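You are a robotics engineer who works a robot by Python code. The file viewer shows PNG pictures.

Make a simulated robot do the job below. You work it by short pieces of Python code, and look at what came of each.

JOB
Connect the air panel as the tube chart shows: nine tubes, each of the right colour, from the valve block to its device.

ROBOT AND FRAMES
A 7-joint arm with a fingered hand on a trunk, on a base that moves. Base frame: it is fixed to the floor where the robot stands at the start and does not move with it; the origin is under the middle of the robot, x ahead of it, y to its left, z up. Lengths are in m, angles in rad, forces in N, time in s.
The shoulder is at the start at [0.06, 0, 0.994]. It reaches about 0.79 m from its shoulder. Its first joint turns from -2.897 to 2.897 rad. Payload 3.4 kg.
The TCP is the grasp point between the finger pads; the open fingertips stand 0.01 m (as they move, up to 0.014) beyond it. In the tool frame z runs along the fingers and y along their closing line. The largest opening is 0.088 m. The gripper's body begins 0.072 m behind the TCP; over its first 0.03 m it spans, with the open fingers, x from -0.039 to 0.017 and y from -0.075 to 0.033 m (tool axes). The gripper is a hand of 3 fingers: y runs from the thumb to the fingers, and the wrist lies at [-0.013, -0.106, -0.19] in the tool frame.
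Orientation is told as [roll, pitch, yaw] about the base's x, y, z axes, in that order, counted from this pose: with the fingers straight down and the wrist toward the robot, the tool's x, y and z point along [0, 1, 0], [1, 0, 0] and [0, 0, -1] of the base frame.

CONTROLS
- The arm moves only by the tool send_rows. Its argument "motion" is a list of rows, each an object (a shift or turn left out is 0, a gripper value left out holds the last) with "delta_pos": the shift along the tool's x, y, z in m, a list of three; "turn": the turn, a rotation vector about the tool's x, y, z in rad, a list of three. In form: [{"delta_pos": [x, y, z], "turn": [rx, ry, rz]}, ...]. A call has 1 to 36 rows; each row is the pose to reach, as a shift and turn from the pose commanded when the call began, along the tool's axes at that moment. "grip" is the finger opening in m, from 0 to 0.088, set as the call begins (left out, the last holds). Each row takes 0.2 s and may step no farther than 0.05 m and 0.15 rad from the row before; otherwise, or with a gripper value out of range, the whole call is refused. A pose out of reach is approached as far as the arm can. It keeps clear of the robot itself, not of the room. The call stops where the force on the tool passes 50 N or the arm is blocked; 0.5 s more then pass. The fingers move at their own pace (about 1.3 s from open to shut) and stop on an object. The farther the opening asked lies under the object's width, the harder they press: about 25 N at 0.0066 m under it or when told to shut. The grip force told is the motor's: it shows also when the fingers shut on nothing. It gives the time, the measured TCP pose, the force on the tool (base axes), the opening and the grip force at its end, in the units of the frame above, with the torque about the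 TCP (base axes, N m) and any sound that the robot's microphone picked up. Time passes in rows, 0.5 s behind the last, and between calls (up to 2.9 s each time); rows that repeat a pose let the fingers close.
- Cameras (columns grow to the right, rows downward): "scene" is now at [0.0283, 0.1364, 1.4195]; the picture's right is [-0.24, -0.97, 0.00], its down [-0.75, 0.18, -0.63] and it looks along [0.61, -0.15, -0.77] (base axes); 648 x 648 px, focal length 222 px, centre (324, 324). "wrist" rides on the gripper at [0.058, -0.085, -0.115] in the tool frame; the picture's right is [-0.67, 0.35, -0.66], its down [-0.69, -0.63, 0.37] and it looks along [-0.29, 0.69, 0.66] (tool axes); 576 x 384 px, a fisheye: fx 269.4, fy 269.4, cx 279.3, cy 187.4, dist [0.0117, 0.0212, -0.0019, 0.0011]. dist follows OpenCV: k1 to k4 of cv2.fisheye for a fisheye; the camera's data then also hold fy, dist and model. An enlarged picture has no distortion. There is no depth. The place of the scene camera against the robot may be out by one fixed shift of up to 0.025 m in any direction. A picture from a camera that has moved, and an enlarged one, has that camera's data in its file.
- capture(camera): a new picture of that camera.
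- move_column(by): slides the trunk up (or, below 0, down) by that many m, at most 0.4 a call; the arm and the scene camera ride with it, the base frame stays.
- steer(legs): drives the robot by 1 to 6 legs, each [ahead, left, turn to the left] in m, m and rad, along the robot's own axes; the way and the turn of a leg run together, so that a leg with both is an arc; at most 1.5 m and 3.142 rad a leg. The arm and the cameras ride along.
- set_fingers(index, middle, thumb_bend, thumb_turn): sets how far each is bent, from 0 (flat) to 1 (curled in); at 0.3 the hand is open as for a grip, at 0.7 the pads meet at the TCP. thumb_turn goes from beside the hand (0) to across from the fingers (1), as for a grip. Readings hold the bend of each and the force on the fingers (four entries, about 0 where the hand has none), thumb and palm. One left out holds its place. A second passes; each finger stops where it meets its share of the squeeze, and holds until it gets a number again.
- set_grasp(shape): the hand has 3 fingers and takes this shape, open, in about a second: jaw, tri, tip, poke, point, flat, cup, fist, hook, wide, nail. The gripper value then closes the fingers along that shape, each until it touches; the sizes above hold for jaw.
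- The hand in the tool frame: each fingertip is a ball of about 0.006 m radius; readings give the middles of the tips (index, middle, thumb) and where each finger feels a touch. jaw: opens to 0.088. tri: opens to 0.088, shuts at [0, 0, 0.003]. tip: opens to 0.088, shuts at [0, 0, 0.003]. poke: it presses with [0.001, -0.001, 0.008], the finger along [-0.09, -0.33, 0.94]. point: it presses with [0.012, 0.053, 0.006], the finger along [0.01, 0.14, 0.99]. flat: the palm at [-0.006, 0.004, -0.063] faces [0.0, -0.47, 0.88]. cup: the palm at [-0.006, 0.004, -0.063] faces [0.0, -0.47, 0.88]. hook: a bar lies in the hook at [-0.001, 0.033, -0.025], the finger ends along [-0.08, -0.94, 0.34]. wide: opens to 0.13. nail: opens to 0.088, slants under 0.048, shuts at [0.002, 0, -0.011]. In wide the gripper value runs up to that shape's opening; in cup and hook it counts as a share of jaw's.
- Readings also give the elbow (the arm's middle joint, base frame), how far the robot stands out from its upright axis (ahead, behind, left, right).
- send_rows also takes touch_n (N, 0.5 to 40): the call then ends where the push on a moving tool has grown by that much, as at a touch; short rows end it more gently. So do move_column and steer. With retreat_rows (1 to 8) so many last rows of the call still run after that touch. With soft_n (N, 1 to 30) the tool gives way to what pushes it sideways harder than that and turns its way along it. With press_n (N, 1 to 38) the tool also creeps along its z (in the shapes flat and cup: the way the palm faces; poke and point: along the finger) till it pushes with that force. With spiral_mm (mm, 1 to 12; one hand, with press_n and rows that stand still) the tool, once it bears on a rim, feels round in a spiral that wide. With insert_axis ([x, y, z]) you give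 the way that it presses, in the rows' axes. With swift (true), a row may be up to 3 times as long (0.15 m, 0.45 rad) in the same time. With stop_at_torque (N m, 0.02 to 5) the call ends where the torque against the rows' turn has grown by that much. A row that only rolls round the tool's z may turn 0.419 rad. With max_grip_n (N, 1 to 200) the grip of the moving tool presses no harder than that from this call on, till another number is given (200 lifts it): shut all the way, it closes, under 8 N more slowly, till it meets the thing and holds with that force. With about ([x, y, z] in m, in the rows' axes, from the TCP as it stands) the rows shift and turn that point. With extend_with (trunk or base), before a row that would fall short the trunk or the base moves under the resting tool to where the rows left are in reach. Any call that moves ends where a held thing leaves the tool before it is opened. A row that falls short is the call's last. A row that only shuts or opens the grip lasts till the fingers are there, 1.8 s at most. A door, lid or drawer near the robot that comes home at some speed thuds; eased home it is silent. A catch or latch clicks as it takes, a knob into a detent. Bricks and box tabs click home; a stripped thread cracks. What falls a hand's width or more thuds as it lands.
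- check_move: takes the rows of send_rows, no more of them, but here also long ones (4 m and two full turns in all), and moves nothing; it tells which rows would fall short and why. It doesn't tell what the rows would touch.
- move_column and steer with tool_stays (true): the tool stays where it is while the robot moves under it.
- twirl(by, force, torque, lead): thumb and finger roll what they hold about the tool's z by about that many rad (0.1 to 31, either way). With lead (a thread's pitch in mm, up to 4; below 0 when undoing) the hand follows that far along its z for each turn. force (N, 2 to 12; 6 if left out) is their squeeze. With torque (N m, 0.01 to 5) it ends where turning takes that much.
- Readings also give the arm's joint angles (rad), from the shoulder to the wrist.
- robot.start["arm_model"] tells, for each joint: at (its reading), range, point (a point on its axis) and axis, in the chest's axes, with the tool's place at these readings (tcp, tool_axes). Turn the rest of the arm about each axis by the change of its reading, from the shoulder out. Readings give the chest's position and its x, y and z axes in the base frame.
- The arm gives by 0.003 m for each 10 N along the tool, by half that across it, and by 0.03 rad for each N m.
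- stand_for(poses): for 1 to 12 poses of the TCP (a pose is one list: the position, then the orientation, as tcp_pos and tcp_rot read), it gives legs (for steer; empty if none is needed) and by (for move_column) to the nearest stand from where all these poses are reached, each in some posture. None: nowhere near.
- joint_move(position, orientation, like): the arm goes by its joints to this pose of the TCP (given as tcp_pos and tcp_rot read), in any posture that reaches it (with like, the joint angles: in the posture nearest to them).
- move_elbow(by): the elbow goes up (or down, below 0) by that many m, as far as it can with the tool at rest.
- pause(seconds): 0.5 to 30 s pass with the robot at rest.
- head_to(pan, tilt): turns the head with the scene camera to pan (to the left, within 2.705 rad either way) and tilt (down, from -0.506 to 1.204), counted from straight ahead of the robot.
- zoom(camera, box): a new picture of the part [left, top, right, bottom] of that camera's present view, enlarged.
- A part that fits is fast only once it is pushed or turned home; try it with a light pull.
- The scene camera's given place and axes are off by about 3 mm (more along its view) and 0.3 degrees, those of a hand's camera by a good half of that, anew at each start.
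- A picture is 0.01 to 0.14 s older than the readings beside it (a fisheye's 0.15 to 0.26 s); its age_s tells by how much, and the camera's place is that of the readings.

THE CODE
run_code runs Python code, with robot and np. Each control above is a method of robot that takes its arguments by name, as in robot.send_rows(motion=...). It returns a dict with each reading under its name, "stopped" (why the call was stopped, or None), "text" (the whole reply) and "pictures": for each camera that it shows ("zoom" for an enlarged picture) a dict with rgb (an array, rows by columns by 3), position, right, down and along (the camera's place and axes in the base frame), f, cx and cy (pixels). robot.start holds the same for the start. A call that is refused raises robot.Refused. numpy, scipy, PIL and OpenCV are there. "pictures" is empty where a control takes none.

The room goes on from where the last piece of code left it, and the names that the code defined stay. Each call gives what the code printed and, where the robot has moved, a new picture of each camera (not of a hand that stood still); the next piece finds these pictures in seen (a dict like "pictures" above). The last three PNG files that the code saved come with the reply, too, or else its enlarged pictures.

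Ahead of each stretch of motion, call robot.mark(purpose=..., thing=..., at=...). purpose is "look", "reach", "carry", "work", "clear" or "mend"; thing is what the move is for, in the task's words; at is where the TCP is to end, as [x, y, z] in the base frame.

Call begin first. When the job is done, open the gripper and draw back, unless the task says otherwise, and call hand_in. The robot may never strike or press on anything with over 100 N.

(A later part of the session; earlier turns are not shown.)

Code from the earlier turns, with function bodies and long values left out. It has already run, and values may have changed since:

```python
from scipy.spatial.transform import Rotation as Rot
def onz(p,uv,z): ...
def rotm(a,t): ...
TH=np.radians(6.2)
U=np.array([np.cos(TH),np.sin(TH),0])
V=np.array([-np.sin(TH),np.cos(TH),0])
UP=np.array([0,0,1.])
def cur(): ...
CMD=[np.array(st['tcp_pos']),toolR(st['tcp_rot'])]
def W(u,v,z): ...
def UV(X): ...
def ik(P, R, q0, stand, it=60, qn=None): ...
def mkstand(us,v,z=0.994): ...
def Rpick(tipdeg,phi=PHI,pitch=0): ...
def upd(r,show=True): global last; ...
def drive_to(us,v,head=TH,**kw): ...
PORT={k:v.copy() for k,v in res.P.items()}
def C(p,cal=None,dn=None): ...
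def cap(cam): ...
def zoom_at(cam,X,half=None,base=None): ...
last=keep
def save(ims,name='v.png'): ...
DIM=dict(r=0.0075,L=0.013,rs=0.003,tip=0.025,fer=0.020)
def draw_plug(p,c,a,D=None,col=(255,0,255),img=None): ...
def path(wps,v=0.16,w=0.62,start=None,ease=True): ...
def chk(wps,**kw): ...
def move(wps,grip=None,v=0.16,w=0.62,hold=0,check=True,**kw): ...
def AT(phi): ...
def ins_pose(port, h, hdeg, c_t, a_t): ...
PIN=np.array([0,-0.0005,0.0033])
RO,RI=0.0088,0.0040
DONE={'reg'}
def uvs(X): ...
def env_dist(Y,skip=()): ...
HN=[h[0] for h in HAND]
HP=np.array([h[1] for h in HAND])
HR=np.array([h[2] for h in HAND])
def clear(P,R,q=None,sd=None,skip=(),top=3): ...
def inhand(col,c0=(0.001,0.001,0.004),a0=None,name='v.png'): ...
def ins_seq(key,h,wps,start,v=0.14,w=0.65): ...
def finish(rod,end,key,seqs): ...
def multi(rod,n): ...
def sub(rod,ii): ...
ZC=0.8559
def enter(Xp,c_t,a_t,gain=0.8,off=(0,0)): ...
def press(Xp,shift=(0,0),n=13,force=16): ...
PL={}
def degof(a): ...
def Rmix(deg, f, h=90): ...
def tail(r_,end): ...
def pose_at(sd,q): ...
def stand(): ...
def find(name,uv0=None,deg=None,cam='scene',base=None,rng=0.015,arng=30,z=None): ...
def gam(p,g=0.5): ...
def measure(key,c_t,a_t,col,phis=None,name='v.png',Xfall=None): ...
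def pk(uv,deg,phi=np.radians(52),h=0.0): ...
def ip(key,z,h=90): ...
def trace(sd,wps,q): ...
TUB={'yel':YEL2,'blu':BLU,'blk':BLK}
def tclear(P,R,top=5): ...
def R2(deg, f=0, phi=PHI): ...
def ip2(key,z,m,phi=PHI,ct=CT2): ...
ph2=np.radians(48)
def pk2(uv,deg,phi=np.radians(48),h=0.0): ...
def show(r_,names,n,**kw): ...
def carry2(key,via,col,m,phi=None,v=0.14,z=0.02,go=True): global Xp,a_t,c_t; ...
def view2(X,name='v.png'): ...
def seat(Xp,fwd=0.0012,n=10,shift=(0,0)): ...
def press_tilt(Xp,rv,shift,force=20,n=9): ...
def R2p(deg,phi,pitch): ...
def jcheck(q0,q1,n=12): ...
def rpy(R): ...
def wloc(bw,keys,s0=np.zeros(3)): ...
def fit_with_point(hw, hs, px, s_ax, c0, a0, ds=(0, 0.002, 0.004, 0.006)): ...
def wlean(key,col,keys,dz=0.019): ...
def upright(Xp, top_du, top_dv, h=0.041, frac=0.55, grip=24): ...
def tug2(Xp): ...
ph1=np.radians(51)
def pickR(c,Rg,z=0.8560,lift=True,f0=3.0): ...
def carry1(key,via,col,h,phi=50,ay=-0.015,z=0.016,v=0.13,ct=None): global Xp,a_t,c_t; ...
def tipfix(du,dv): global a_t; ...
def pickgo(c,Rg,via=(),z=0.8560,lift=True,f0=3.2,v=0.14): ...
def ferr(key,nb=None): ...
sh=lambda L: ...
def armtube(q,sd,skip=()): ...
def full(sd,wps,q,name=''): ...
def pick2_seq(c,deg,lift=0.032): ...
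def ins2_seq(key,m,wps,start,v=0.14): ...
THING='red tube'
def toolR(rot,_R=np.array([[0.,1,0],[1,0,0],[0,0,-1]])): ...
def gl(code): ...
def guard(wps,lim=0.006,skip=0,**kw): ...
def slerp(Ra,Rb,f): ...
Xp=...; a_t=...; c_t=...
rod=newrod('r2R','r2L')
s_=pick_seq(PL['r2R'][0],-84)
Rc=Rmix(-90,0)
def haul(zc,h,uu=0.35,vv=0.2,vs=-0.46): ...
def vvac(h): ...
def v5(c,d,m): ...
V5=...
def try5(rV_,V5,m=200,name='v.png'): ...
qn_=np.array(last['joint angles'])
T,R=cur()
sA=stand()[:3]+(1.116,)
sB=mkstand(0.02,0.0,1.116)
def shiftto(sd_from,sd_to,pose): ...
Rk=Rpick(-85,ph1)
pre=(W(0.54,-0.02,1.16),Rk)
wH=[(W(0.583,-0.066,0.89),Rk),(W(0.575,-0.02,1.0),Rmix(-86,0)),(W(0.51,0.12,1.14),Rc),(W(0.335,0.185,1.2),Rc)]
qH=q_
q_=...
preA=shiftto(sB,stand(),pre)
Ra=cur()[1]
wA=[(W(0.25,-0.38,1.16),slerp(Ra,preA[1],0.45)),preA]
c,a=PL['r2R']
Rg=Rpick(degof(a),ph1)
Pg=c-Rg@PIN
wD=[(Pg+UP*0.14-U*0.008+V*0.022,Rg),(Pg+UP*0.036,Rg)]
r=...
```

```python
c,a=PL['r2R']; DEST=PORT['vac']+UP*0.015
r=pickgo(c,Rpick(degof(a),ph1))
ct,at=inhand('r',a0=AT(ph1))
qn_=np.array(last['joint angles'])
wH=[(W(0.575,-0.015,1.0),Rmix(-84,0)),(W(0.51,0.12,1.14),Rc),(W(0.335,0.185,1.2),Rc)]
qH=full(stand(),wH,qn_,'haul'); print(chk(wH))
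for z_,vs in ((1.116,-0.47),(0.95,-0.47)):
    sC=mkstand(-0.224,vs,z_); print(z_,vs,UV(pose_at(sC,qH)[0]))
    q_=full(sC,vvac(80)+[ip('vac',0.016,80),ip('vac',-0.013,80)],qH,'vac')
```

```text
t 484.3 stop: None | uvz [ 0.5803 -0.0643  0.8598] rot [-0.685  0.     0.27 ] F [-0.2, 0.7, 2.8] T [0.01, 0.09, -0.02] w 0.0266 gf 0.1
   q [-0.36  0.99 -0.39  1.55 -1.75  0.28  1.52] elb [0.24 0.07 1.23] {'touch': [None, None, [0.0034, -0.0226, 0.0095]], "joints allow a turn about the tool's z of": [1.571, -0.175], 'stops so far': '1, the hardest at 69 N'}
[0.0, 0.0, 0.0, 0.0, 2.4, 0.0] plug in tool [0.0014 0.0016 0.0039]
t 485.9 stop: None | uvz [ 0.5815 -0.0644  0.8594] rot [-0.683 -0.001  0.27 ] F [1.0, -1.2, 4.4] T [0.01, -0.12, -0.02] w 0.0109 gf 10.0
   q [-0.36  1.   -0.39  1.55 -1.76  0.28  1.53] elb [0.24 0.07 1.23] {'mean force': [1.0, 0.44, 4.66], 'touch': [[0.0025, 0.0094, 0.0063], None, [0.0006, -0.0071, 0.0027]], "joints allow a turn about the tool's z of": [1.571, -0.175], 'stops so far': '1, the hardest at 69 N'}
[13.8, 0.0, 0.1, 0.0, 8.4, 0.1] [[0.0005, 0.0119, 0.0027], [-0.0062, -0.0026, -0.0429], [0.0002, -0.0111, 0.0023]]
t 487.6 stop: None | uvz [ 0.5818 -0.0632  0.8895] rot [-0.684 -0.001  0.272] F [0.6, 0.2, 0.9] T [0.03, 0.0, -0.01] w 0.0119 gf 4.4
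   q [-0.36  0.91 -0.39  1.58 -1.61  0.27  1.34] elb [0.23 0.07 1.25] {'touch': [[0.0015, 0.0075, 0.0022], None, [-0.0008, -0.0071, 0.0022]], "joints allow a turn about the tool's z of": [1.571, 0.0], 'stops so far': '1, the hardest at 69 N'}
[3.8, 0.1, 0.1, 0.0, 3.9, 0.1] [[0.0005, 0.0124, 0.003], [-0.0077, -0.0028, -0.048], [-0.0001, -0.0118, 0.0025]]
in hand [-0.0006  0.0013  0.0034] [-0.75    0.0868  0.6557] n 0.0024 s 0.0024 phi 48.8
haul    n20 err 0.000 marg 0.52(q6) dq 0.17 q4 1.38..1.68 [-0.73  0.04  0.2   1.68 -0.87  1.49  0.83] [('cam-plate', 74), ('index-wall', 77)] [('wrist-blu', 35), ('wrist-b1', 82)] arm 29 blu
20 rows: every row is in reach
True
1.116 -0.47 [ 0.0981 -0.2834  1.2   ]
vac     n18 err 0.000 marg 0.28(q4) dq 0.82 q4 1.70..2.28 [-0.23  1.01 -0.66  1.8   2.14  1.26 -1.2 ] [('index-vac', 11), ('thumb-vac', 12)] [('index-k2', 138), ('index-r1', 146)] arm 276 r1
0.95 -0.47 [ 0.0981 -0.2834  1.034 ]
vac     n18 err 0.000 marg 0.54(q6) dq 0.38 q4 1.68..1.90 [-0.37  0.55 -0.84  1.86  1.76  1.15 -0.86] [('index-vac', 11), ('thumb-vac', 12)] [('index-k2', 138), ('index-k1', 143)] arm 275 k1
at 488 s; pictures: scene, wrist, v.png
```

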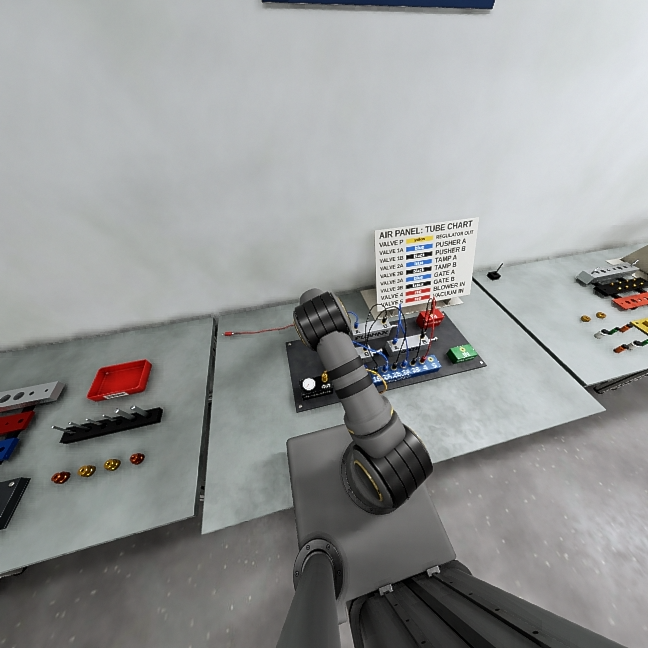

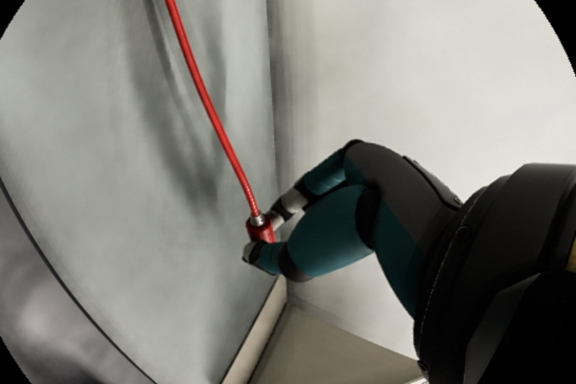

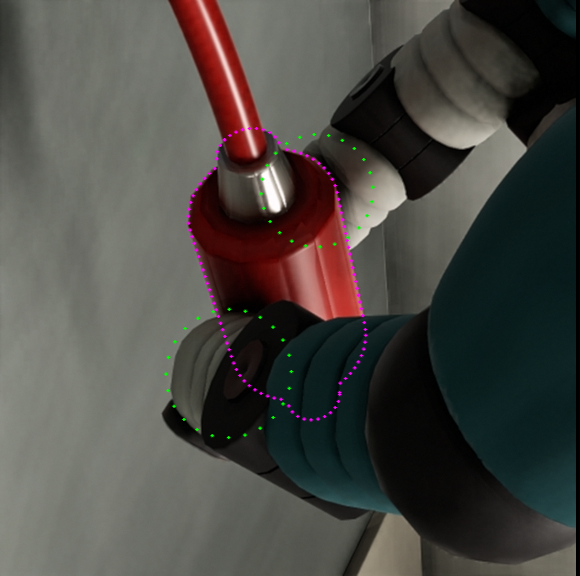

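```python
sC=mkstand(-0.224,-0.47,0.95)
for (uu,vv,zz,f_) in ((0.41,0.15,1.17,0),(0.41,0.15,1.14,-0.1),(0.41,0.12,1.17,0.15),(0.42,0.12,1.14,0)):
    wH=[(W(0.575,-0.015,1.0),Rmix(-84,0)),(W(0.52,vv-0.05,zz-0.05),Rmix(-88,f_*0.6)),(W(uu,vv,zz),Rmix(-90,f_))]
    qH=full(stand(),wH,qn_,'haul'); P_,R_=pose_at(sC,qH); print('   after',UV(P_),tclear(P_,R_,2))
    vv2=[(W(0.215,-0.42,0.985),Rmix(-94,0.55)),(W(0.265,-0.455,0.96),Rmix(-99,0.96))]
    q_=full(sC,vv2+[ip('vac',0.016,80),ip('vac',-0.013,80)],qH,'vac')
    Pv,Rv=ip('vac',0,80); PLp,RLp=pk2((0.13,-0.11),117,ph2,0.04)
    q_=full(sC,[(W(0.265,-0.485,0.96),Rv),(W(0.17,-0.36,1.0),slerp(Rv,RLp,0.4)),(PLp,RLp)],q_,'toL')
    full(sC,V5['F'](117)+[ip2('5',0.02,202,np.radians(46)),ip2('5',-0.012,202,np.radians(45))],q_,'v5'); print()
```

```text
haul    n17 err 0.000 marg 0.73(q6) dq 0.17 q4 1.46..1.64 [-0.6   0.15  0.12  1.64 -0.91  1.28  0.76] [('cam-plate', 74), ('index-wall', 77)] [('wrist-blu', 35), ('wrist-b1', 81)] arm 29 blu
   after [ 0.173  -0.3187  1.004 ] [('index-r1', 70), ('index-k2', 81)]
vac     n17 err 0.000 marg 0.67(q4) dq 0.26 q4 1.66..1.90 [-0.03  0.43 -0.42  1.86  1.62  0.98 -0.88] [('index-vac', 11), ('thumb-vac', 12)] [('index-r1', 71), ('index-k2', 80)] arm 197 k1
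toL     n19 err 0.000 marg 0.42(q4) dq 0.09 q4 1.81..2.15 [-0.54  0.28 -0.01  1.94  1.39  0.53 -0.82] [('index-vac', 16), ('thumb-vac', 16)] [('index-yel', 9), ('mid-yel', 24)] arm 142 r1
v5      n27 err 0.000 marg 0.53(q7) dq 0.38 q4 1.50..1.93 [-2.29 -0.71 -2.01  1.7   0.39  0.68 -2.47] [('index-plug4', 13), ('thumb-valve', 15)] [('index-yel', 9), ('index-r1', 19)] arm 143 r1

haul    n16 err 0.000 marg 0.68(q6) dq 0.18 q4 1.49..1.68 [-0.7   0.25  0.07  1.68 -1.02  1.33  0.82] [('cam-plate', 74), ('index-wall', 77)] [('wrist-blu', 35), ('wrist-b1', 82)] arm 29 blu
   after [ 0.173  -0.3187  0.974 ] [('index-r1', 62), ('index-k2', 71)]
vac     n18 err 0.000 marg 0.67(q4) dq 0.26 q4 1.69..1.89 [-0.08  0.44 -0.48  1.86  1.63  1.   -0.88] [('index-vac', 11), ('thumb-vac', 12)] [('index-r1', 62), ('index-k2', 72)] arm 177 k1
toL     n19 err 0.000 marg 0.42(q4) dq 0.10 q4 1.81..2.15 [-0.59  0.28 -0.07  1.94  1.4   0.54 -0.82] [('index-vac', 16), ('thumb-vac', 16)] [('index-yel', 9), ('mid-yel', 24)] arm 142 r1
v5      n27 err 0.000 marg 0.61(q1) dq 0.30 q4 1.50..1.93 [-2.25 -0.77 -1.93  1.7   0.27  0.66 -2.38] [('index-plug4', 13), ('thumb-valve', 15)] [('index-yel', 9), ('index-r1', 19)] arm 143 r1

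haul    n16 err 0.000 marg 0.79(q4) dq 0.17 q4 1.53..1.78 [-0.39 -0.02  0.16  1.78 -0.71  1.06  0.69] [('cam-plate', 74), ('index-wall', 77)] [('wrist-blu', 35), ('wrist-b1', 82)] arm 29 blu
   after [ 0.1729 -0.3487  1.004 ] [('index-r1', 84), ('index-k2', 94)]
vac     n15 err 0.000 marg 0.67(q4) dq 0.25 q4 1.79..1.89 [ 0.04  0.42 -0.34  1.86  1.59  0.95 -0.88] [('index-vac', 11), ('thumb-vac', 12)] [('index-r1', 85), ('index-k2', 94)] arm 224 k1
toL     n19 err 0.000 marg 0.42(q4) dq 0.09 q4 1.81..2.15 [-0.45  0.28  0.09  1.94  1.37  0.51 -0.81] [('index-vac', 16), ('thumb-vac', 16)] [('index-yel', 9), ('mid-yel', 24)] arm 142 r1
v5      n27 err 0.000 marg 0.03(q7) dq 0.52 q4 1.50..1.93 [-0.8   0.64 -1.04  1.7   1.6   1.37 -2.97] [('index-plug4', 13), ('thumb-valve', 15)] [('index-yel', 9), ('index-r1', 19)] arm 143 r1

haul    n15 err 0.000 marg 0.80(q4) dq 0.17 q4 1.56..1.77 [-0.56  0.13  0.08  1.77 -0.93  1.15  0.79] [('cam-plate', 74), ('index-wall', 77)] [('wrist-blu', 35), ('wrist-b1', 82)] arm 29 blu
   after [ 0.1829 -0.3487  0.974 ] [('index-r1', 59), ('index-k2', 74)]
vac     n17 err 0.000 marg 0.67(q4) dq 0.25 q4 1.78..1.89 [-0.02  0.43 -0.42  1.86  1.61  0.98 -0.88] [('index-vac', 11), ('thumb-vac', 12)] [('index-r1', 60), ('index-k2', 75)] arm 183 k1
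toL     n19 err 0.000 marg 0.42(q4) dq 0.09 q4 1.81..2.15 [-0.53  0.28 -0.    1.94  1.39  0.53 -0.82] [('index-vac', 16), ('thumb-vac', 16)] [('index-yel', 9), ('mid-yel', 24)] arm 142 r1
v5      n27 err 0.000 marg 0.53(q7) dq 0.39 q4 1.50..1.93 [-2.3  -0.7  -2.01  1.7   0.4   0.68 -2.48] [('index-plug4', 13), ('thumb-valve', 15)] [('index-yel', 9), ('index-r1', 19)] arm 143 r1
at 488 s; pictures: none, as the robot has not moved
```

```python
wH=[(W(0.575,-0.015,1.0),Rmix(-84,0)),(W(0.52,0.10,1.12),Rmix(-88,0.02)),(W(0.41,0.15,1.17),Rmix(-90,0.05))]; Re=wH[-1][1]
vv2=[(W(0.215,-0.42,0.985),Rmix(-94,0.55)),(W(0.265,-0.455,0.96),Rmix(-99,0.96))]
def walk(legs):
    sq=list(s_)+path(wH,start=s_[-1]); p=np.array([0.41,0.15,1.17])
    for d in legs: p=p+np.array(d); sq+=path([(W(*p),Re)],start=sq[-1],v=0.2)
    return sq+ins_seq('vac',80,vv2,sq[-1])
LG={'a':[(-0.35,0,0),(0,-0.42,0),(0.112,-0.047,0),(0,0,-0.167)],'b':[(-0.35,0,0),(0,-0.467,0),(0.112,0,0),(0,0,-0.167)],'c':[(-0.36,0,0),(0.122,-0.467,0),(0,0,-0.167)]}
seqs=[walk(LG[k]) for k in LG for i in range(3)]
rV=multi(rod,3); finish(rV,0,'vac',seqs); show(rV,list(LG),3,vr=(-0.65,0.18)); cs,ds=tail(rV,1); print(np.round(cs,3),np.round(ds))
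for i in (1,4,7): P,R=pk2(cs[i],ds[i]); print(tclear(P,R,2),[(k,round(d*1000)) for k,d in clear(P,R)])
```

```text
[[ 0.142 -0.101  0.856]
 [ 0.14  -0.104  0.856]
 [ 0.133 -0.11   0.855]
 [ 0.133 -0.104  0.856]
 [ 0.131 -0.108  0.856]
 [ 0.127 -0.113  0.855]
 [ 0.179 -0.088  0.856]
 [ 0.179 -0.09   0.856]
 [ 0.173 -0.096  0.855]] [115. 119. 124. 116. 120. 125. 105. 108. 112.]
[('index-yel', 11), ('palm-yel', 25)] [('mid-table', 19), ('mid-plate', 37), ('palm-valve', 37)]
[('index-yel', 14), ('palm-yel', 29)] [('mid-table', 19), ('mid-plate', 42), ('palm-valve', 45)]
[('palm-yel', 21), ('index-yel', 24)] [('mid-valve', 7), ('index-valve', 9), ('palm-valve', 12)]
at 488 s; pictures: v.png
```

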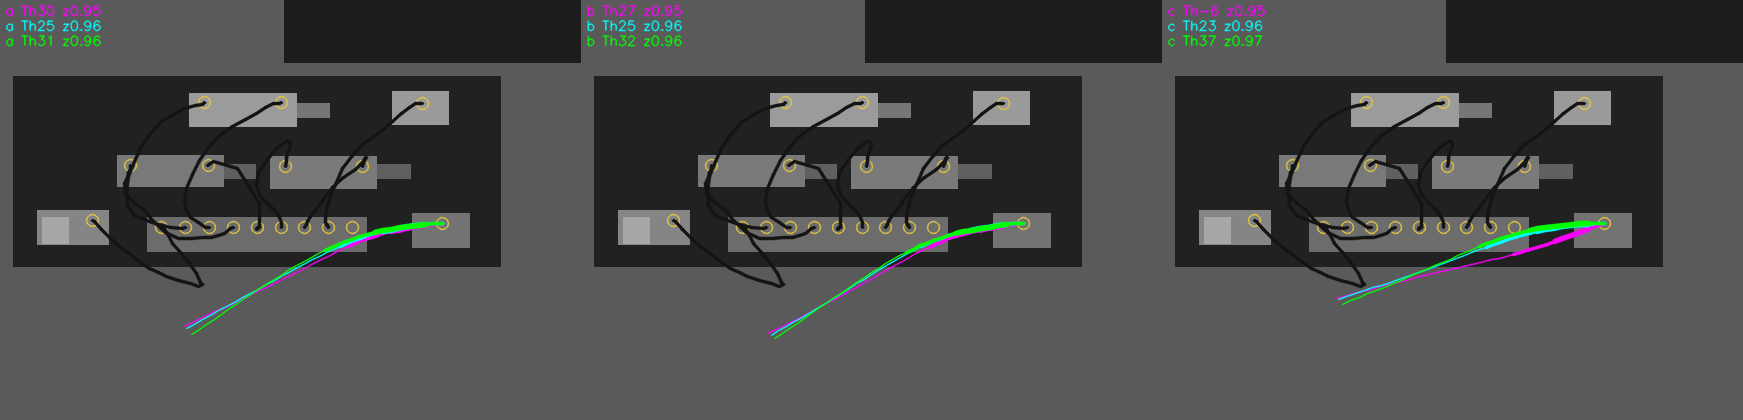

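```python
robot.mark(purpose='carry',thing=THING,at=[float(x) for x in DEST])
if guard(wH):
    r=move(wH,grip=0.0,max_grip_n=15); print(r['finger forces'],r['fingertips'])
    if r and not r['stopped'] and r['finger forces'][0]>2:
        x,y,h=last['robot x, y, heading']; X=W(-0.224,-0.47,0)-0.0606*np.array([np.cos(TH),np.sin(TH),0]); d=rotm(UP,-h)@(X-np.array([x,y,0])); print(d)
        r=upd(robot.steer(legs=[[-0.35,0.0,0.0],[0.0,float(d[1]),0.0],[float(d[0]+0.35),0.0,float(TH-h)]])); CMD[:]=cur(); print(UV(r['chest position']),r['finger forces'])
```

```text
guard 73 mm table
16 rows: every row is in reach
t 491.5 stop: None | uvz [0.4096 0.1493 1.1725] rot [-0.527  0.002  0.113] F [0.7, 0.3, 0.3] T [-0.02, -0.03, -0.01] w 0.0104 gf 6.8
   q [-0.56  0.11  0.12  1.67 -0.84  1.22  0.74] elb [0.07 0.03 1.37] {'touch': [[0.0005, 0.0081, 0.0029], None, [-0.0006, -0.0064, 0.0018]], "joints allow a turn about the tool's z of": [1.396, -2.094], 'stops so far': '1, the hardest at 69 N'}
   err mm [-0.3 -0.7  2.5] rad 0.0074
[6.3, 0.0, 0.0, 0.0, 6.3, 0.0] [[0.0002, 0.011, 0.0029], [-0.0068, -0.003, -0.0507], [0.0002, -0.0107, 0.0018]]
[-0.236 -0.467  0.   ]
t 497.3 stop: None | uvz [ 0.1797 -0.3114  1.1713] rot [-0.529  0.004  0.118] F [0.2, -0.2, 0.3] T [0.02, 0.0, 0.0] w 0.0115 gf 6.0
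   q [-0.56  0.11  0.12  1.67 -0.84  1.22  0.74] elb [-0.17 -0.43  1.37] {'touch': [[0.0002, 0.0085, 0.0027], None, [0.0, -0.0071, 0.0031]], 'stops so far': '1, the hardest at 69 N'}
[-0.2753 -0.4644  1.1164] [6.6, 0.0, 0.1, 0.1, 6.5, 0.0]
at 497 s; pictures: scene, wrist
```

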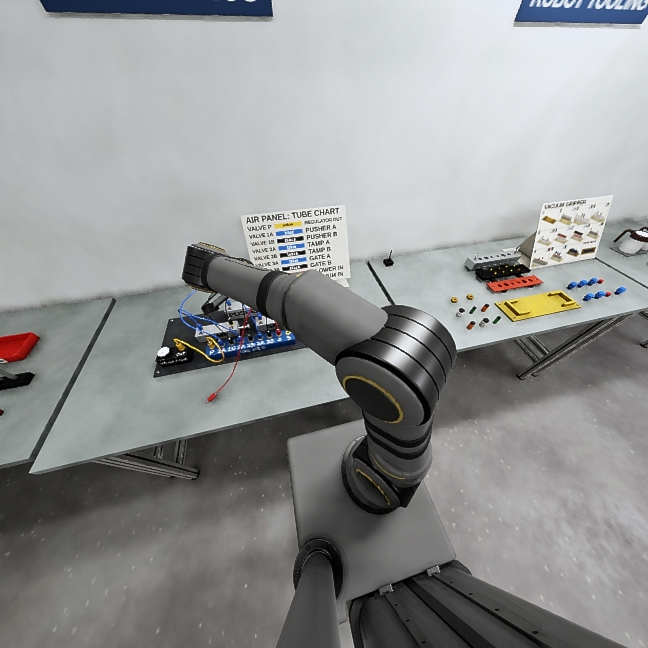

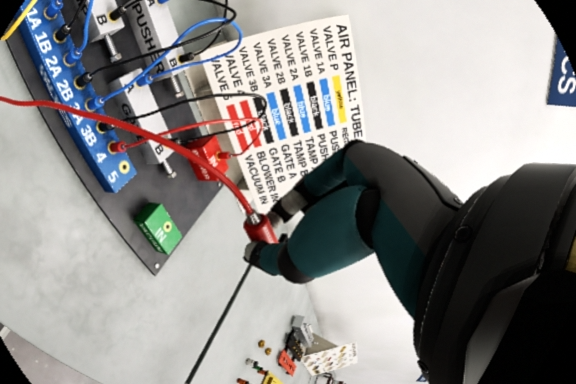

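```python
ct,at=inhand('r',c0=(0,0.001,0.0035),a0=AT(ph1+0.08),name='a.png')
bs=cap('scene'); X_=onz(C(bs),(212,397),ZC); print(UV(X_)); im_=find('r2L',UV(X_)[:2],125,base=bs)
save([zoom_at('scene',W(0.17,-0.15,0.93),110,bs),im_],'v.png')
sC=stand()[:3]+(0.95,); qH=np.array(last['joint angles']); P_,R_=pose_at(sC,qH); print(tclear(P_,R_,2))
vv2=[(W(0.195,-0.46,0.98),Rmix(-93,0.55)),(W(0.26,-0.475,0.96),Rmix(-99,0.96))]
q_=full(sC,vv2+[ip('vac',0.016,80),ip('vac',-0.013,80)],qH,'vac')
```

```text
in hand [0.0015 0.0015 0.0025] [-0.8586  0.0615  0.509 ] n 0.0029 s 0.0002 phi 59.3
[ 0.1009 -0.0491  0.8559]
r2L 0.86 fit c [ 0.0999 -0.0492  0.8559] a [-0.6676  0.7445  0.    ] deg 131.9 n [[('b', 117), ('s', 14), ('f', 23)]] cost 6.9  
[('index-r1', 64), ('index-k2', 73)]
vac     n17 err 0.000 marg 0.57(q4) dq 0.25 q4 1.69..2.00 [-0.24  0.48 -0.71  1.89  1.69  1.09 -0.89] [('index-vac', 11), ('thumb-vac', 12)] [('index-r1', 65), ('index-k2', 75)] arm 197 k1
at 498 s; pictures: a.png, v.png
```

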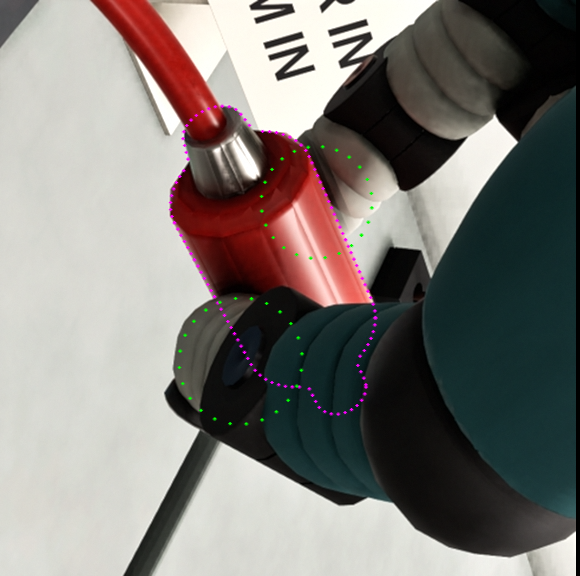

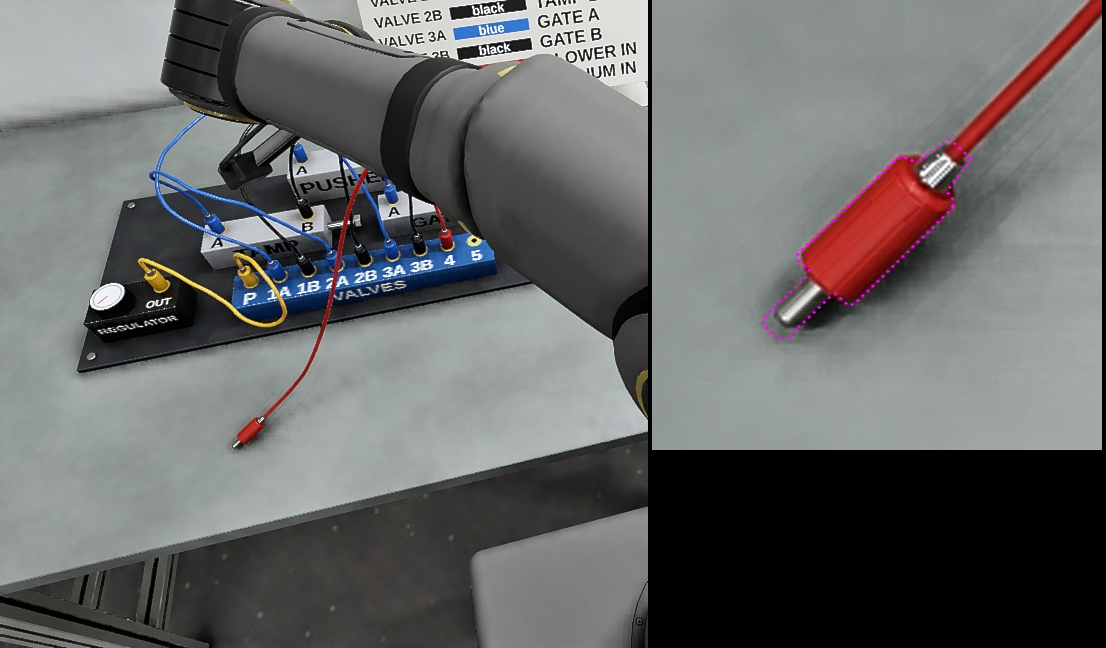

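```python
r=upd(robot.move_column(by=-0.167)); CMD[:]=cur()
at_=AT(np.radians(60)); Ph,Rh=ins_pose(PORT['vac'],0.016,82,np.array([0.001,0.001,0.004]),at_)
vv2=[(W(0.20,-0.455,0.98),slerp(cur()[1],Rh,0.55)),(W(0.262,-0.472,0.96),slerp(cur()[1],Rh,0.96))]
full(stand(),vv2+[(Ph,Rh),(Ph-UP*0.03,Rh)],np.array(last['joint angles']),'vac')
if not r['stopped'] and guard(vv2+[(Ph,Rh),(Ph-UP*0.03,Rh)]): r=carry1('vac',vv2,'r',82,phi=60,ay=0.02)
```

```text
t 500.2 stop: None | uvz [ 0.1802 -0.3123  1.0054] rot [-0.526  0.     0.118] F [0.2, 0.4, 0.2] T [0.02, 0.01, 0.01] w 0.0115 gf 6.9
   q [-0.54  0.11  0.14  1.67 -0.84  1.22  0.74] elb [-0.17 -0.43  1.2 ] {'touch': [[-0.0001, 0.0077, 0.0036], None, [-0.0006, -0.0073, 0.0028]], 'stops so far': '1, the hardest at 69 N'}
vac     n17 err 0.000 marg 0.55(q4) dq 0.27 q4 1.69..2.01 [-0.2   0.54 -0.7   1.86  1.77  1.2  -0.93] [('thumb-vac', 10), ('index-vac', 11)] [('index-r1', 67), ('index-k2', 77)] arm 200 k1
   guard 11 mm vac
sim rows 17 err 0.0001 margin 0.55 maxdq 0.26 q [-0.22  0.48 -0.73  1.83  1.69  1.18 -0.82] [('thumb-vac', 40), ('index-vac', 40), ('mid-vac', 40), ('index-plug4', 109), ('index-plug3B', 118)]
17 rows: every row is in reach
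t 504.2 stop: None | uvz [ 0.2783 -0.4561  0.9329] rot [ 1.046  0.025 -0.03 ] F [-0.5, 0.2, 0.5] T [-0.01, -0.01, 0.05] w 0.0125 gf 6.7
   q [-0.26  0.49 -0.77  1.84  1.7   1.2  -0.82] elb [-0.07 -0.45  1.17] {'mean force': [-0.29, -0.1, -0.3], 'touch': [[0.0001, 0.0083, 0.0028], None, [-0.0002, -0.0069, 0.002]], "joints allow a turn about the tool's z of": [2.094, -2.094], 'stops so far': '1, the hardest at 69 N'}
   err mm [-1.5 -0.4 -2.1] rad 0.0052
scene ring offset uv mm [2.4 0.1] score 15.6
wrist ring offset uv mm [0.5 1.4] score 7.5
   phi 65.6 ay 0.036 [0.0028 0.0014 0.0027] score 125
   phi 65.3 ay 0.041 [0.0028 0.0015 0.0028] score 125
   phi 65.6 ay 0.034 [0.0029 0.0013 0.0026] score 124
tip-port mm [-1.7 -4.4 16.3] centre [-1.6 -1.9 40.8] tilt [-0.2 -5.7]
at 504 s; pictures: scene, wrist, v.png
```

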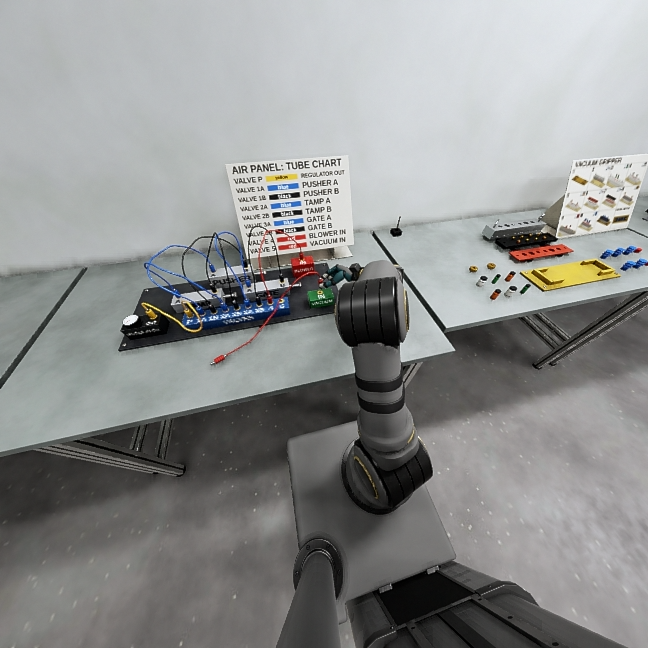

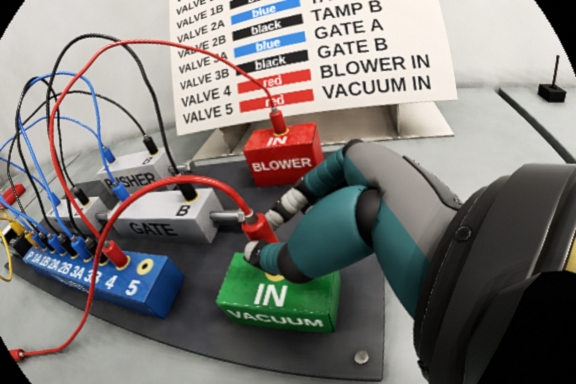

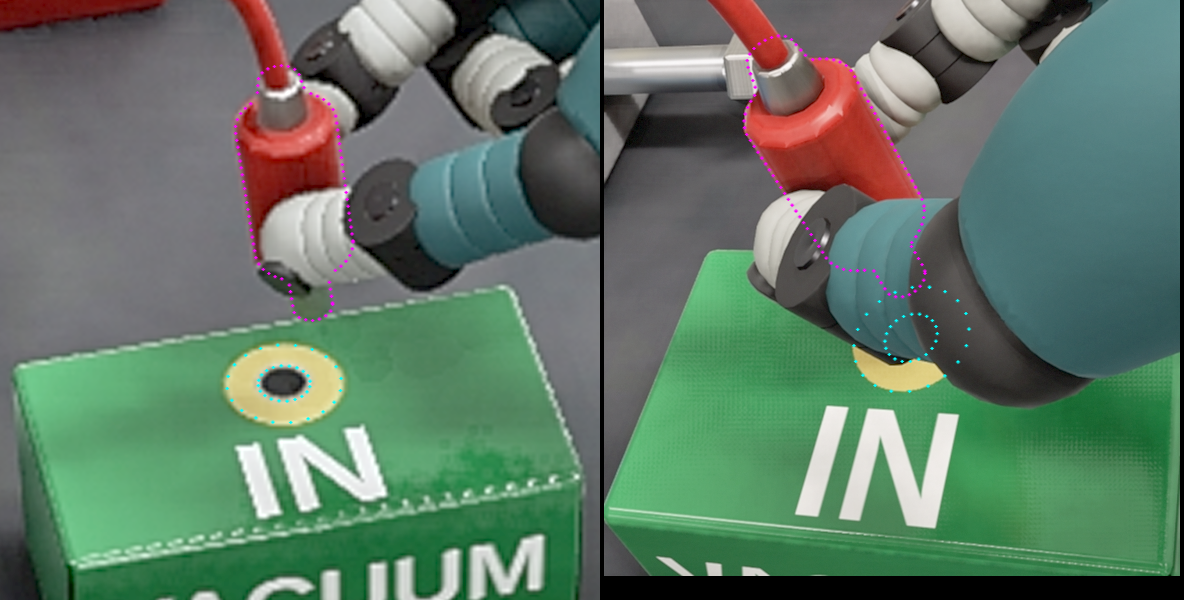

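```python
print('Xp-PORT',np.round((UV(Xp)-UV(PORT['vac']))*1000,1))
bw=cap('wrist'); s_w=wloc(bw,['5'])
T,R=cur(); a=R@a_t; ax=np.cross(a,-UP); n=np.linalg.norm(ax); R1=rotm(ax/n,0.9*np.arcsin(n))@R; P1=Xp-R1@(c_t+DIM['tip']*a_t)-UP*0.015
X=uvs(P1+HP@R1.T); d=env_dist(X)
for k in ('vac','plate','table'): print(k,{n_:round(1000*min((d[k]-HR)[np.array(HN)==n_])) for n_ in sorted(set(HN))})
hw=measure.pics[1]; print(UV(onz(C(hw),(852-604,349),PORT['vac'][2])),UV(onz(C(hw),(900-604,391),PORT['vac'][2])),UV(Xp),RO)
```

```text
Xp-PORT [0.5 1.4 0. ]
5 [0.3 4.6 0. ] 22.5 |   res mm 0.0
wrist shift uvz [  89.8  193.6 -157.1]
vac {'cam': 107, 'index': 6, 'mid': 3, 'palm': 27, 'thumb': 6, 'wrist': 58}
plate {'cam': 122, 'index': 43, 'mid': 41, 'palm': 45, 'thumb': 43, 'wrist': 56}
table {'cam': 125, 'index': 49, 'mid': 47, 'palm': 51, 'thumb': 50, 'wrist': 58}
[ 0.2794 -0.4419  0.8932] [ 0.2731 -0.4511  0.8932] [ 0.2817 -0.4507  0.8932] 0.0088
at 504 s; pictures: 1094_zoom.png
```

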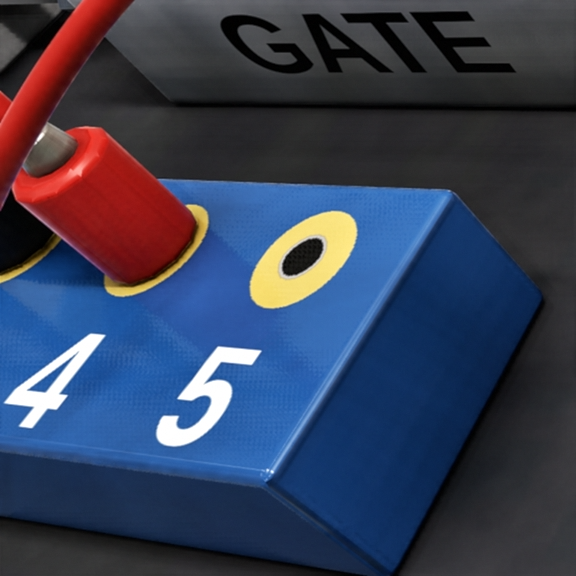

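```python
r=enter(Xp,c_t,a_t,gain=0.9)
g=ferr('vac'); w=zoom_at('wrist',PORT['vac']+UP*0.02,56,cap('wrist'))
T,R=cur(); w['col']='r'; w['fing']=True
save([g,draw_plug(gam(w,0.8),T+R@c_t,R@a_t)],'v.png'); print('tilt',np.degrees([(R@a_t)@U,(R@a_t)@V]))
```

```text
t 507.4 stop: stopped in row 11: the force on the tool changed by as much as was asked; the commanded pose now lies on the row's line, as far along as the tool got | uvz [ 0.2789 -0.454   0.9136] rot [ 1.132  0.03  -0.027] F [1.1, -0.2, 1.5] T [0.0, 0.01, 0.01] w 0.0105 gf 14.7
   q [-0.19  0.57 -0.7   1.85  1.8   1.27 -0.87] elb [-0.05 -0.46  1.15] {'touch': [[0.0011, 0.0084, 0.0021], None, [0.0012, -0.0061, 0.003]], "joints allow a turn about the tool's z of": [2.094, -2.094], 'stops so far': '1, the hardest at 69 N', 'stopped in row 11': "the force on the tool changed by as much as was asked; the commanded pose now lies on the row's line, as far along as the tool got"}
tip mm [-0.9 -0.2 -2.8] [13.5, 0.0, 0.1, 0.0, 12.7, 0.0]
tilt [ 0.1454 -0.7933]
at 507 s; pictures: scene, wrist, v.png
```

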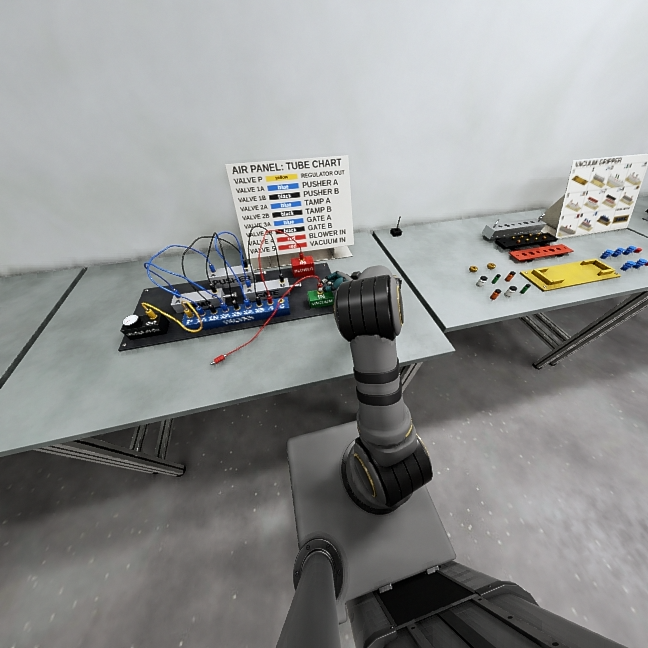

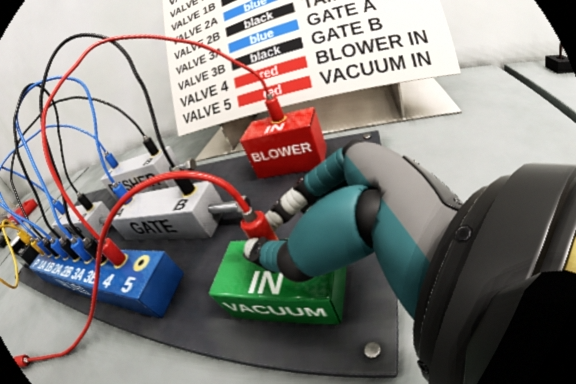

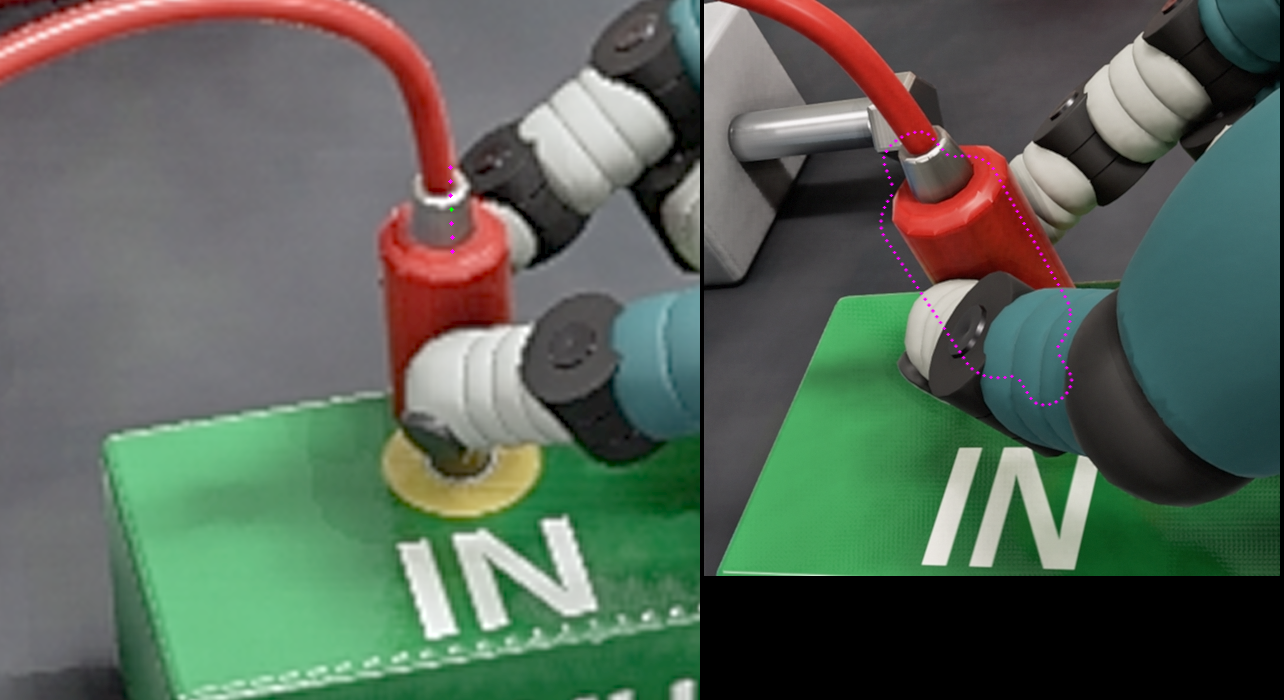

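```python
r=press(Xp,shift=(0.0002,-0.0005),n=11,force=17)
print(r.get('heard'))
if 'heard' in r: rt=tug2(Xp)
g=ferr('vac'); bs=cap('scene'); X_=onz(C(bs),(218,360),ZC); im_=find('r2L',UV(X_)[:2],118,base=bs)
save([g,zoom_at('scene',W(0.2,-0.25,0.9),130,bs),im_],'v.png')
```

```text
t 510.1 stop: None | uvz [ 0.28   -0.4544  0.9034] rot [ 1.136  0.026 -0.028] F [1.2, 0.6, 12.4] T [0.02, -0.08, 0.0] w 0.0101 gf 23.4
   q [-0.18  0.6  -0.69  1.85  1.83  1.28 -0.9 ] elb [-0.05 -0.46  1.15] {'mean force': [0.95, 0.32, 10.82], 'touch': [[0.0018, 0.0081, 0.0037], None, [0.0019, -0.0065, 0.0017]], "joints allow a turn about the tool's z of": [2.094, -1.92], 'heard': 'snap', 'stops so far': '1, the hardest at 69 N'}
tip mm [  0.3  -0.6 -13. ] [23.8, 0.0, 0.0, 0.0, 23.5, 0.1]
snap
t 511.4 stop: None | uvz [ 0.2794 -0.4532  0.908 ] rot [ 1.131  0.036 -0.027] F [-2.6, 0.3, -6.4] T [-0.02, 0.09, 0.02] w 0.009 gf 23.9
   q [-0.19  0.57 -0.7   1.85  1.8   1.27 -0.88] elb [-0.05 -0.45  1.15] {'touch': [[0.0007, 0.0073, 0.0034], None, [-0.0019, -0.006, 0.0022]], "joints allow a turn about the tool's z of": [2.094, -1.92], 'stops so far': '1, the hardest at 69 N'}
tip mm [-0.6  0.5 -8.5] [18.8, 0.0, 0.1, 0.1, 22.0, 0.0]
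r2L 0.92 fit c [ 0.1246 -0.1297  0.8559] a [-0.4417  0.8972 -0.    ] deg 116.2 n [[('b', 114), ('s', 34), ('f', 17)]] cost 3.7
at 511 s; pictures: scene, wrist, v.png
```

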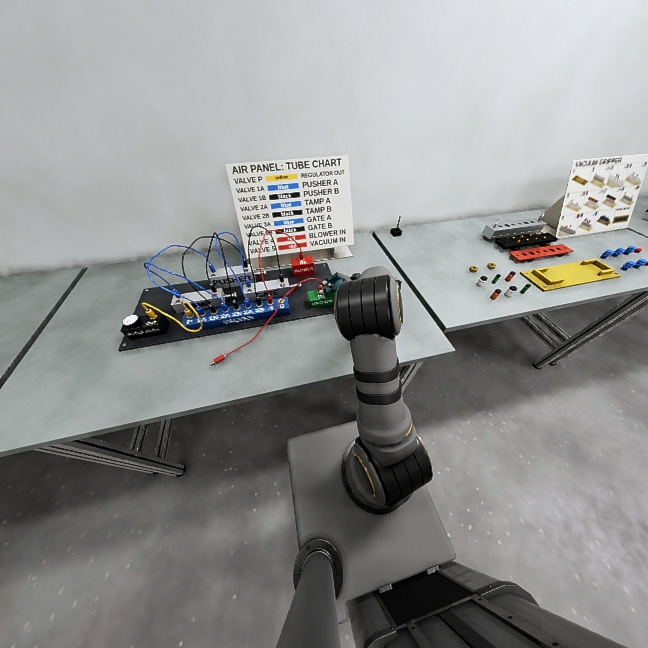

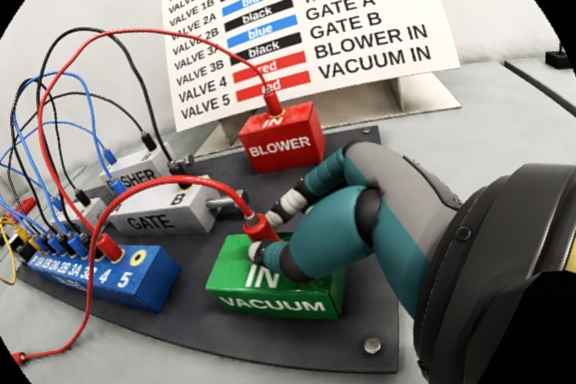

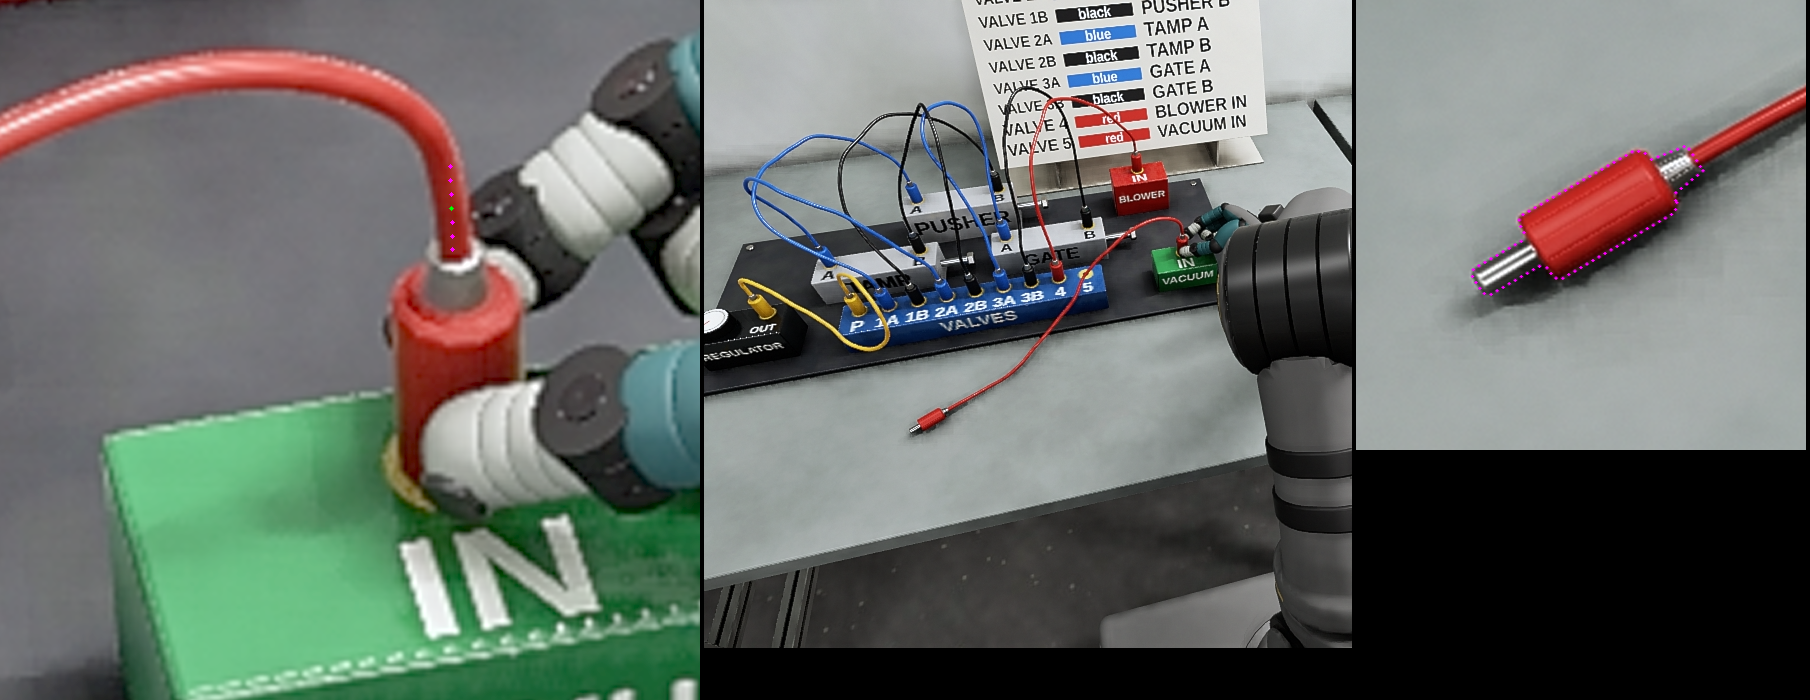

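```python
DONE.add('vac')
TUB['r2']=np.array([(0.281,-0.452,0.927),(0.28,-0.44,0.955),(0.275,-0.40,0.957),(0.26,-0.35,0.93),(0.235,-0.29,0.895),(0.19,-0.235,0.862),(0.15,-0.19,0.852),(0.131,-0.148,0.856)])
c=W(0.1225,-0.1305,ZC); Rg=R2(116,0,ph2); Pg=c-Rg@PIN; T,R=cur(); qn_=np.array(last['joint angles']); sd=stand()
out=(T+UP*0.012-R[:,2]*0.036,R)
wL=[(W(0.235,-0.485,0.975),slerp(R,Rg,0.15)),(W(0.16,-0.30,0.99),slerp(R,Rg,0.7)),(Pg+UP*0.045-Rg[:,2]*0.012,Rg)]
qL=full(sd,[out]+wL,qn_,'toL'); qL=full(sd,[(Pg,Rg),(Pg+UP*0.03,Rg)],qL,'dn')
keep=TUB.pop('r2')
V5={'G':lambda d:[(W(0.16,-0.16,1.03),R2(d+20,0.5,ph2)),(W(0.215,-0.255,1.06),R2(175,0.9,ph2)),(W(0.255,-0.32,1.0),R2(200,1,ph2))],
    'H':lambda d:[(W(0.16,-0.15,1.0),R2(d+15,0.6,ph2)),(W(0.215,-0.24,1.02),R2(165,0.95,ph2)),(W(0.255,-0.32,0.99),R2(198,1,ph2))],
    'I':lambda d:[(W(0.17,-0.17,1.06),R2(d+30,0.4,ph2)),(W(0.225,-0.27,1.09),R2(190,0.8,ph2)),(W(0.26,-0.325,1.01),R2(202,1,ph2))]}
fin=[ip2('5',0.02,202,np.radians(46)),ip2('5',-0.012,202,np.radians(45))]
qR,e=ik(Pg+UP*0.03,Rg,np.array([0.2,0.4,0.7,1.9,0.9,0.5,-0.4]),sd); print('elbow right',np.round(qR,2),e)
for k in V5:
    for nm_,qq in (('L',qL),('R',qR)):
        full(sd,V5[k](116)+fin,qq,k+nm_); print('      q2',np.round(trace(sd,V5[k](116)+fin,qq)[0][::3,1],2))
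TUB['r2']=keep
rV2=sub(rV,[3,4,5]); r5=try5(rV2,V5,m=202)
```

```text
toL     n18 err 0.000 marg 0.47(q4) dq 0.11 q4 1.78..2.10 [-0.82  0.17 -0.38  2.04  1.41  0.62 -0.82] [('index-plugvac', 8), ('thumb-plugvac', 12)] [('index-r2', 17), ('thumb-r2', 19)] arm 153 r1
dn      n6 err 0.000 marg 0.48(q4) dq 0.12 q4 2.05..2.08 [-0.81  0.22 -0.36  2.07  1.54  0.6  -0.95] [('mid-table', 30), ('mid-plate', 57)] [('thumb-r2', 20), ('index-r2', 21)] arm 136 r2
elbow right [ 0.38  0.34  0.94  2.07  1.2   0.33 -0.82] 3.0279943448763973e-05
GL      n24 err 0.000 marg 0.03(q7) dq 0.35 q4 1.51..2.05 [-0.47  0.44 -0.6   1.73  1.37  1.17 -2.97] [('index-plug4', 13), ('thumb-valve', 15)] [('index-r1', 19), ('index-yel', 24)] arm 151 r1
      q2 [ 0.21  0.12  0.13  0.1   0.   -0.06  0.15  0.42]
GR      n24 err 0.000 marg 0.15(q7) dq 0.31 q4 1.51..2.05 [ 0.34  0.4   0.38  1.73  1.02  0.91 -2.85] [('index-plug4', 13), ('thumb-valve', 15)] [('index-r1', 19), ('index-yel', 24)] arm 151 r1
      q2 [ 0.31  0.14  0.14  0.11  0.   -0.06  0.12  0.36]
HL      n25 err 0.000 marg 0.02(q7) dq 0.53 q4 1.59..2.06 [-0.69  0.54 -0.89  1.73  1.5   1.29 -2.99] [('index-plug4', 13), ('thumb-valve', 15)] [('index-r1', 19), ('index-yel', 24)] arm 152 r1
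      q2 [ 0.21  0.12  0.13  0.15  0.03 -0.08  0.    0.47  0.54]
HR      n25 err 0.000 marg 0.10(q7) dq 0.52 q4 1.59..2.06 [ 0.09  0.38  0.08  1.73  1.13  0.98 -2.9 ] [('index-plug4', 13), ('thumb-valve', 15)] [('index-r1', 19), ('index-yel', 24)] arm 152 r1
      q2 [ 0.31  0.14  0.13  0.16  0.03 -0.07  0.    0.27  0.38]
IL      n25 err 0.000 marg 0.05(q7) dq 0.24 q4 1.27..2.05 [-0.27  0.4  -0.35  1.73  1.28  1.09 -2.95] [('index-plug4', 13), ('thumb-valve', 15)] [('index-r1', 19), ('index-yel', 24)] arm 150 r1
      q2 [0.21 0.15 0.21 0.24 0.2  0.18 0.18 0.32 0.4 ]
IR      n25 err 0.000 marg 0.29(q7) dq 0.25 q4 1.27..2.05 [ 0.7   0.51  0.84  1.73  0.76  0.78 -2.71] [('index-plug4', 13), ('thumb-valve', 15)] [('index-r1', 19), ('index-yel', 24)] arm 150 r1
      q2 [0.31 0.18 0.23 0.27 0.24 0.23 0.23 0.41 0.51]
at 511 s; pictures: v.png
```

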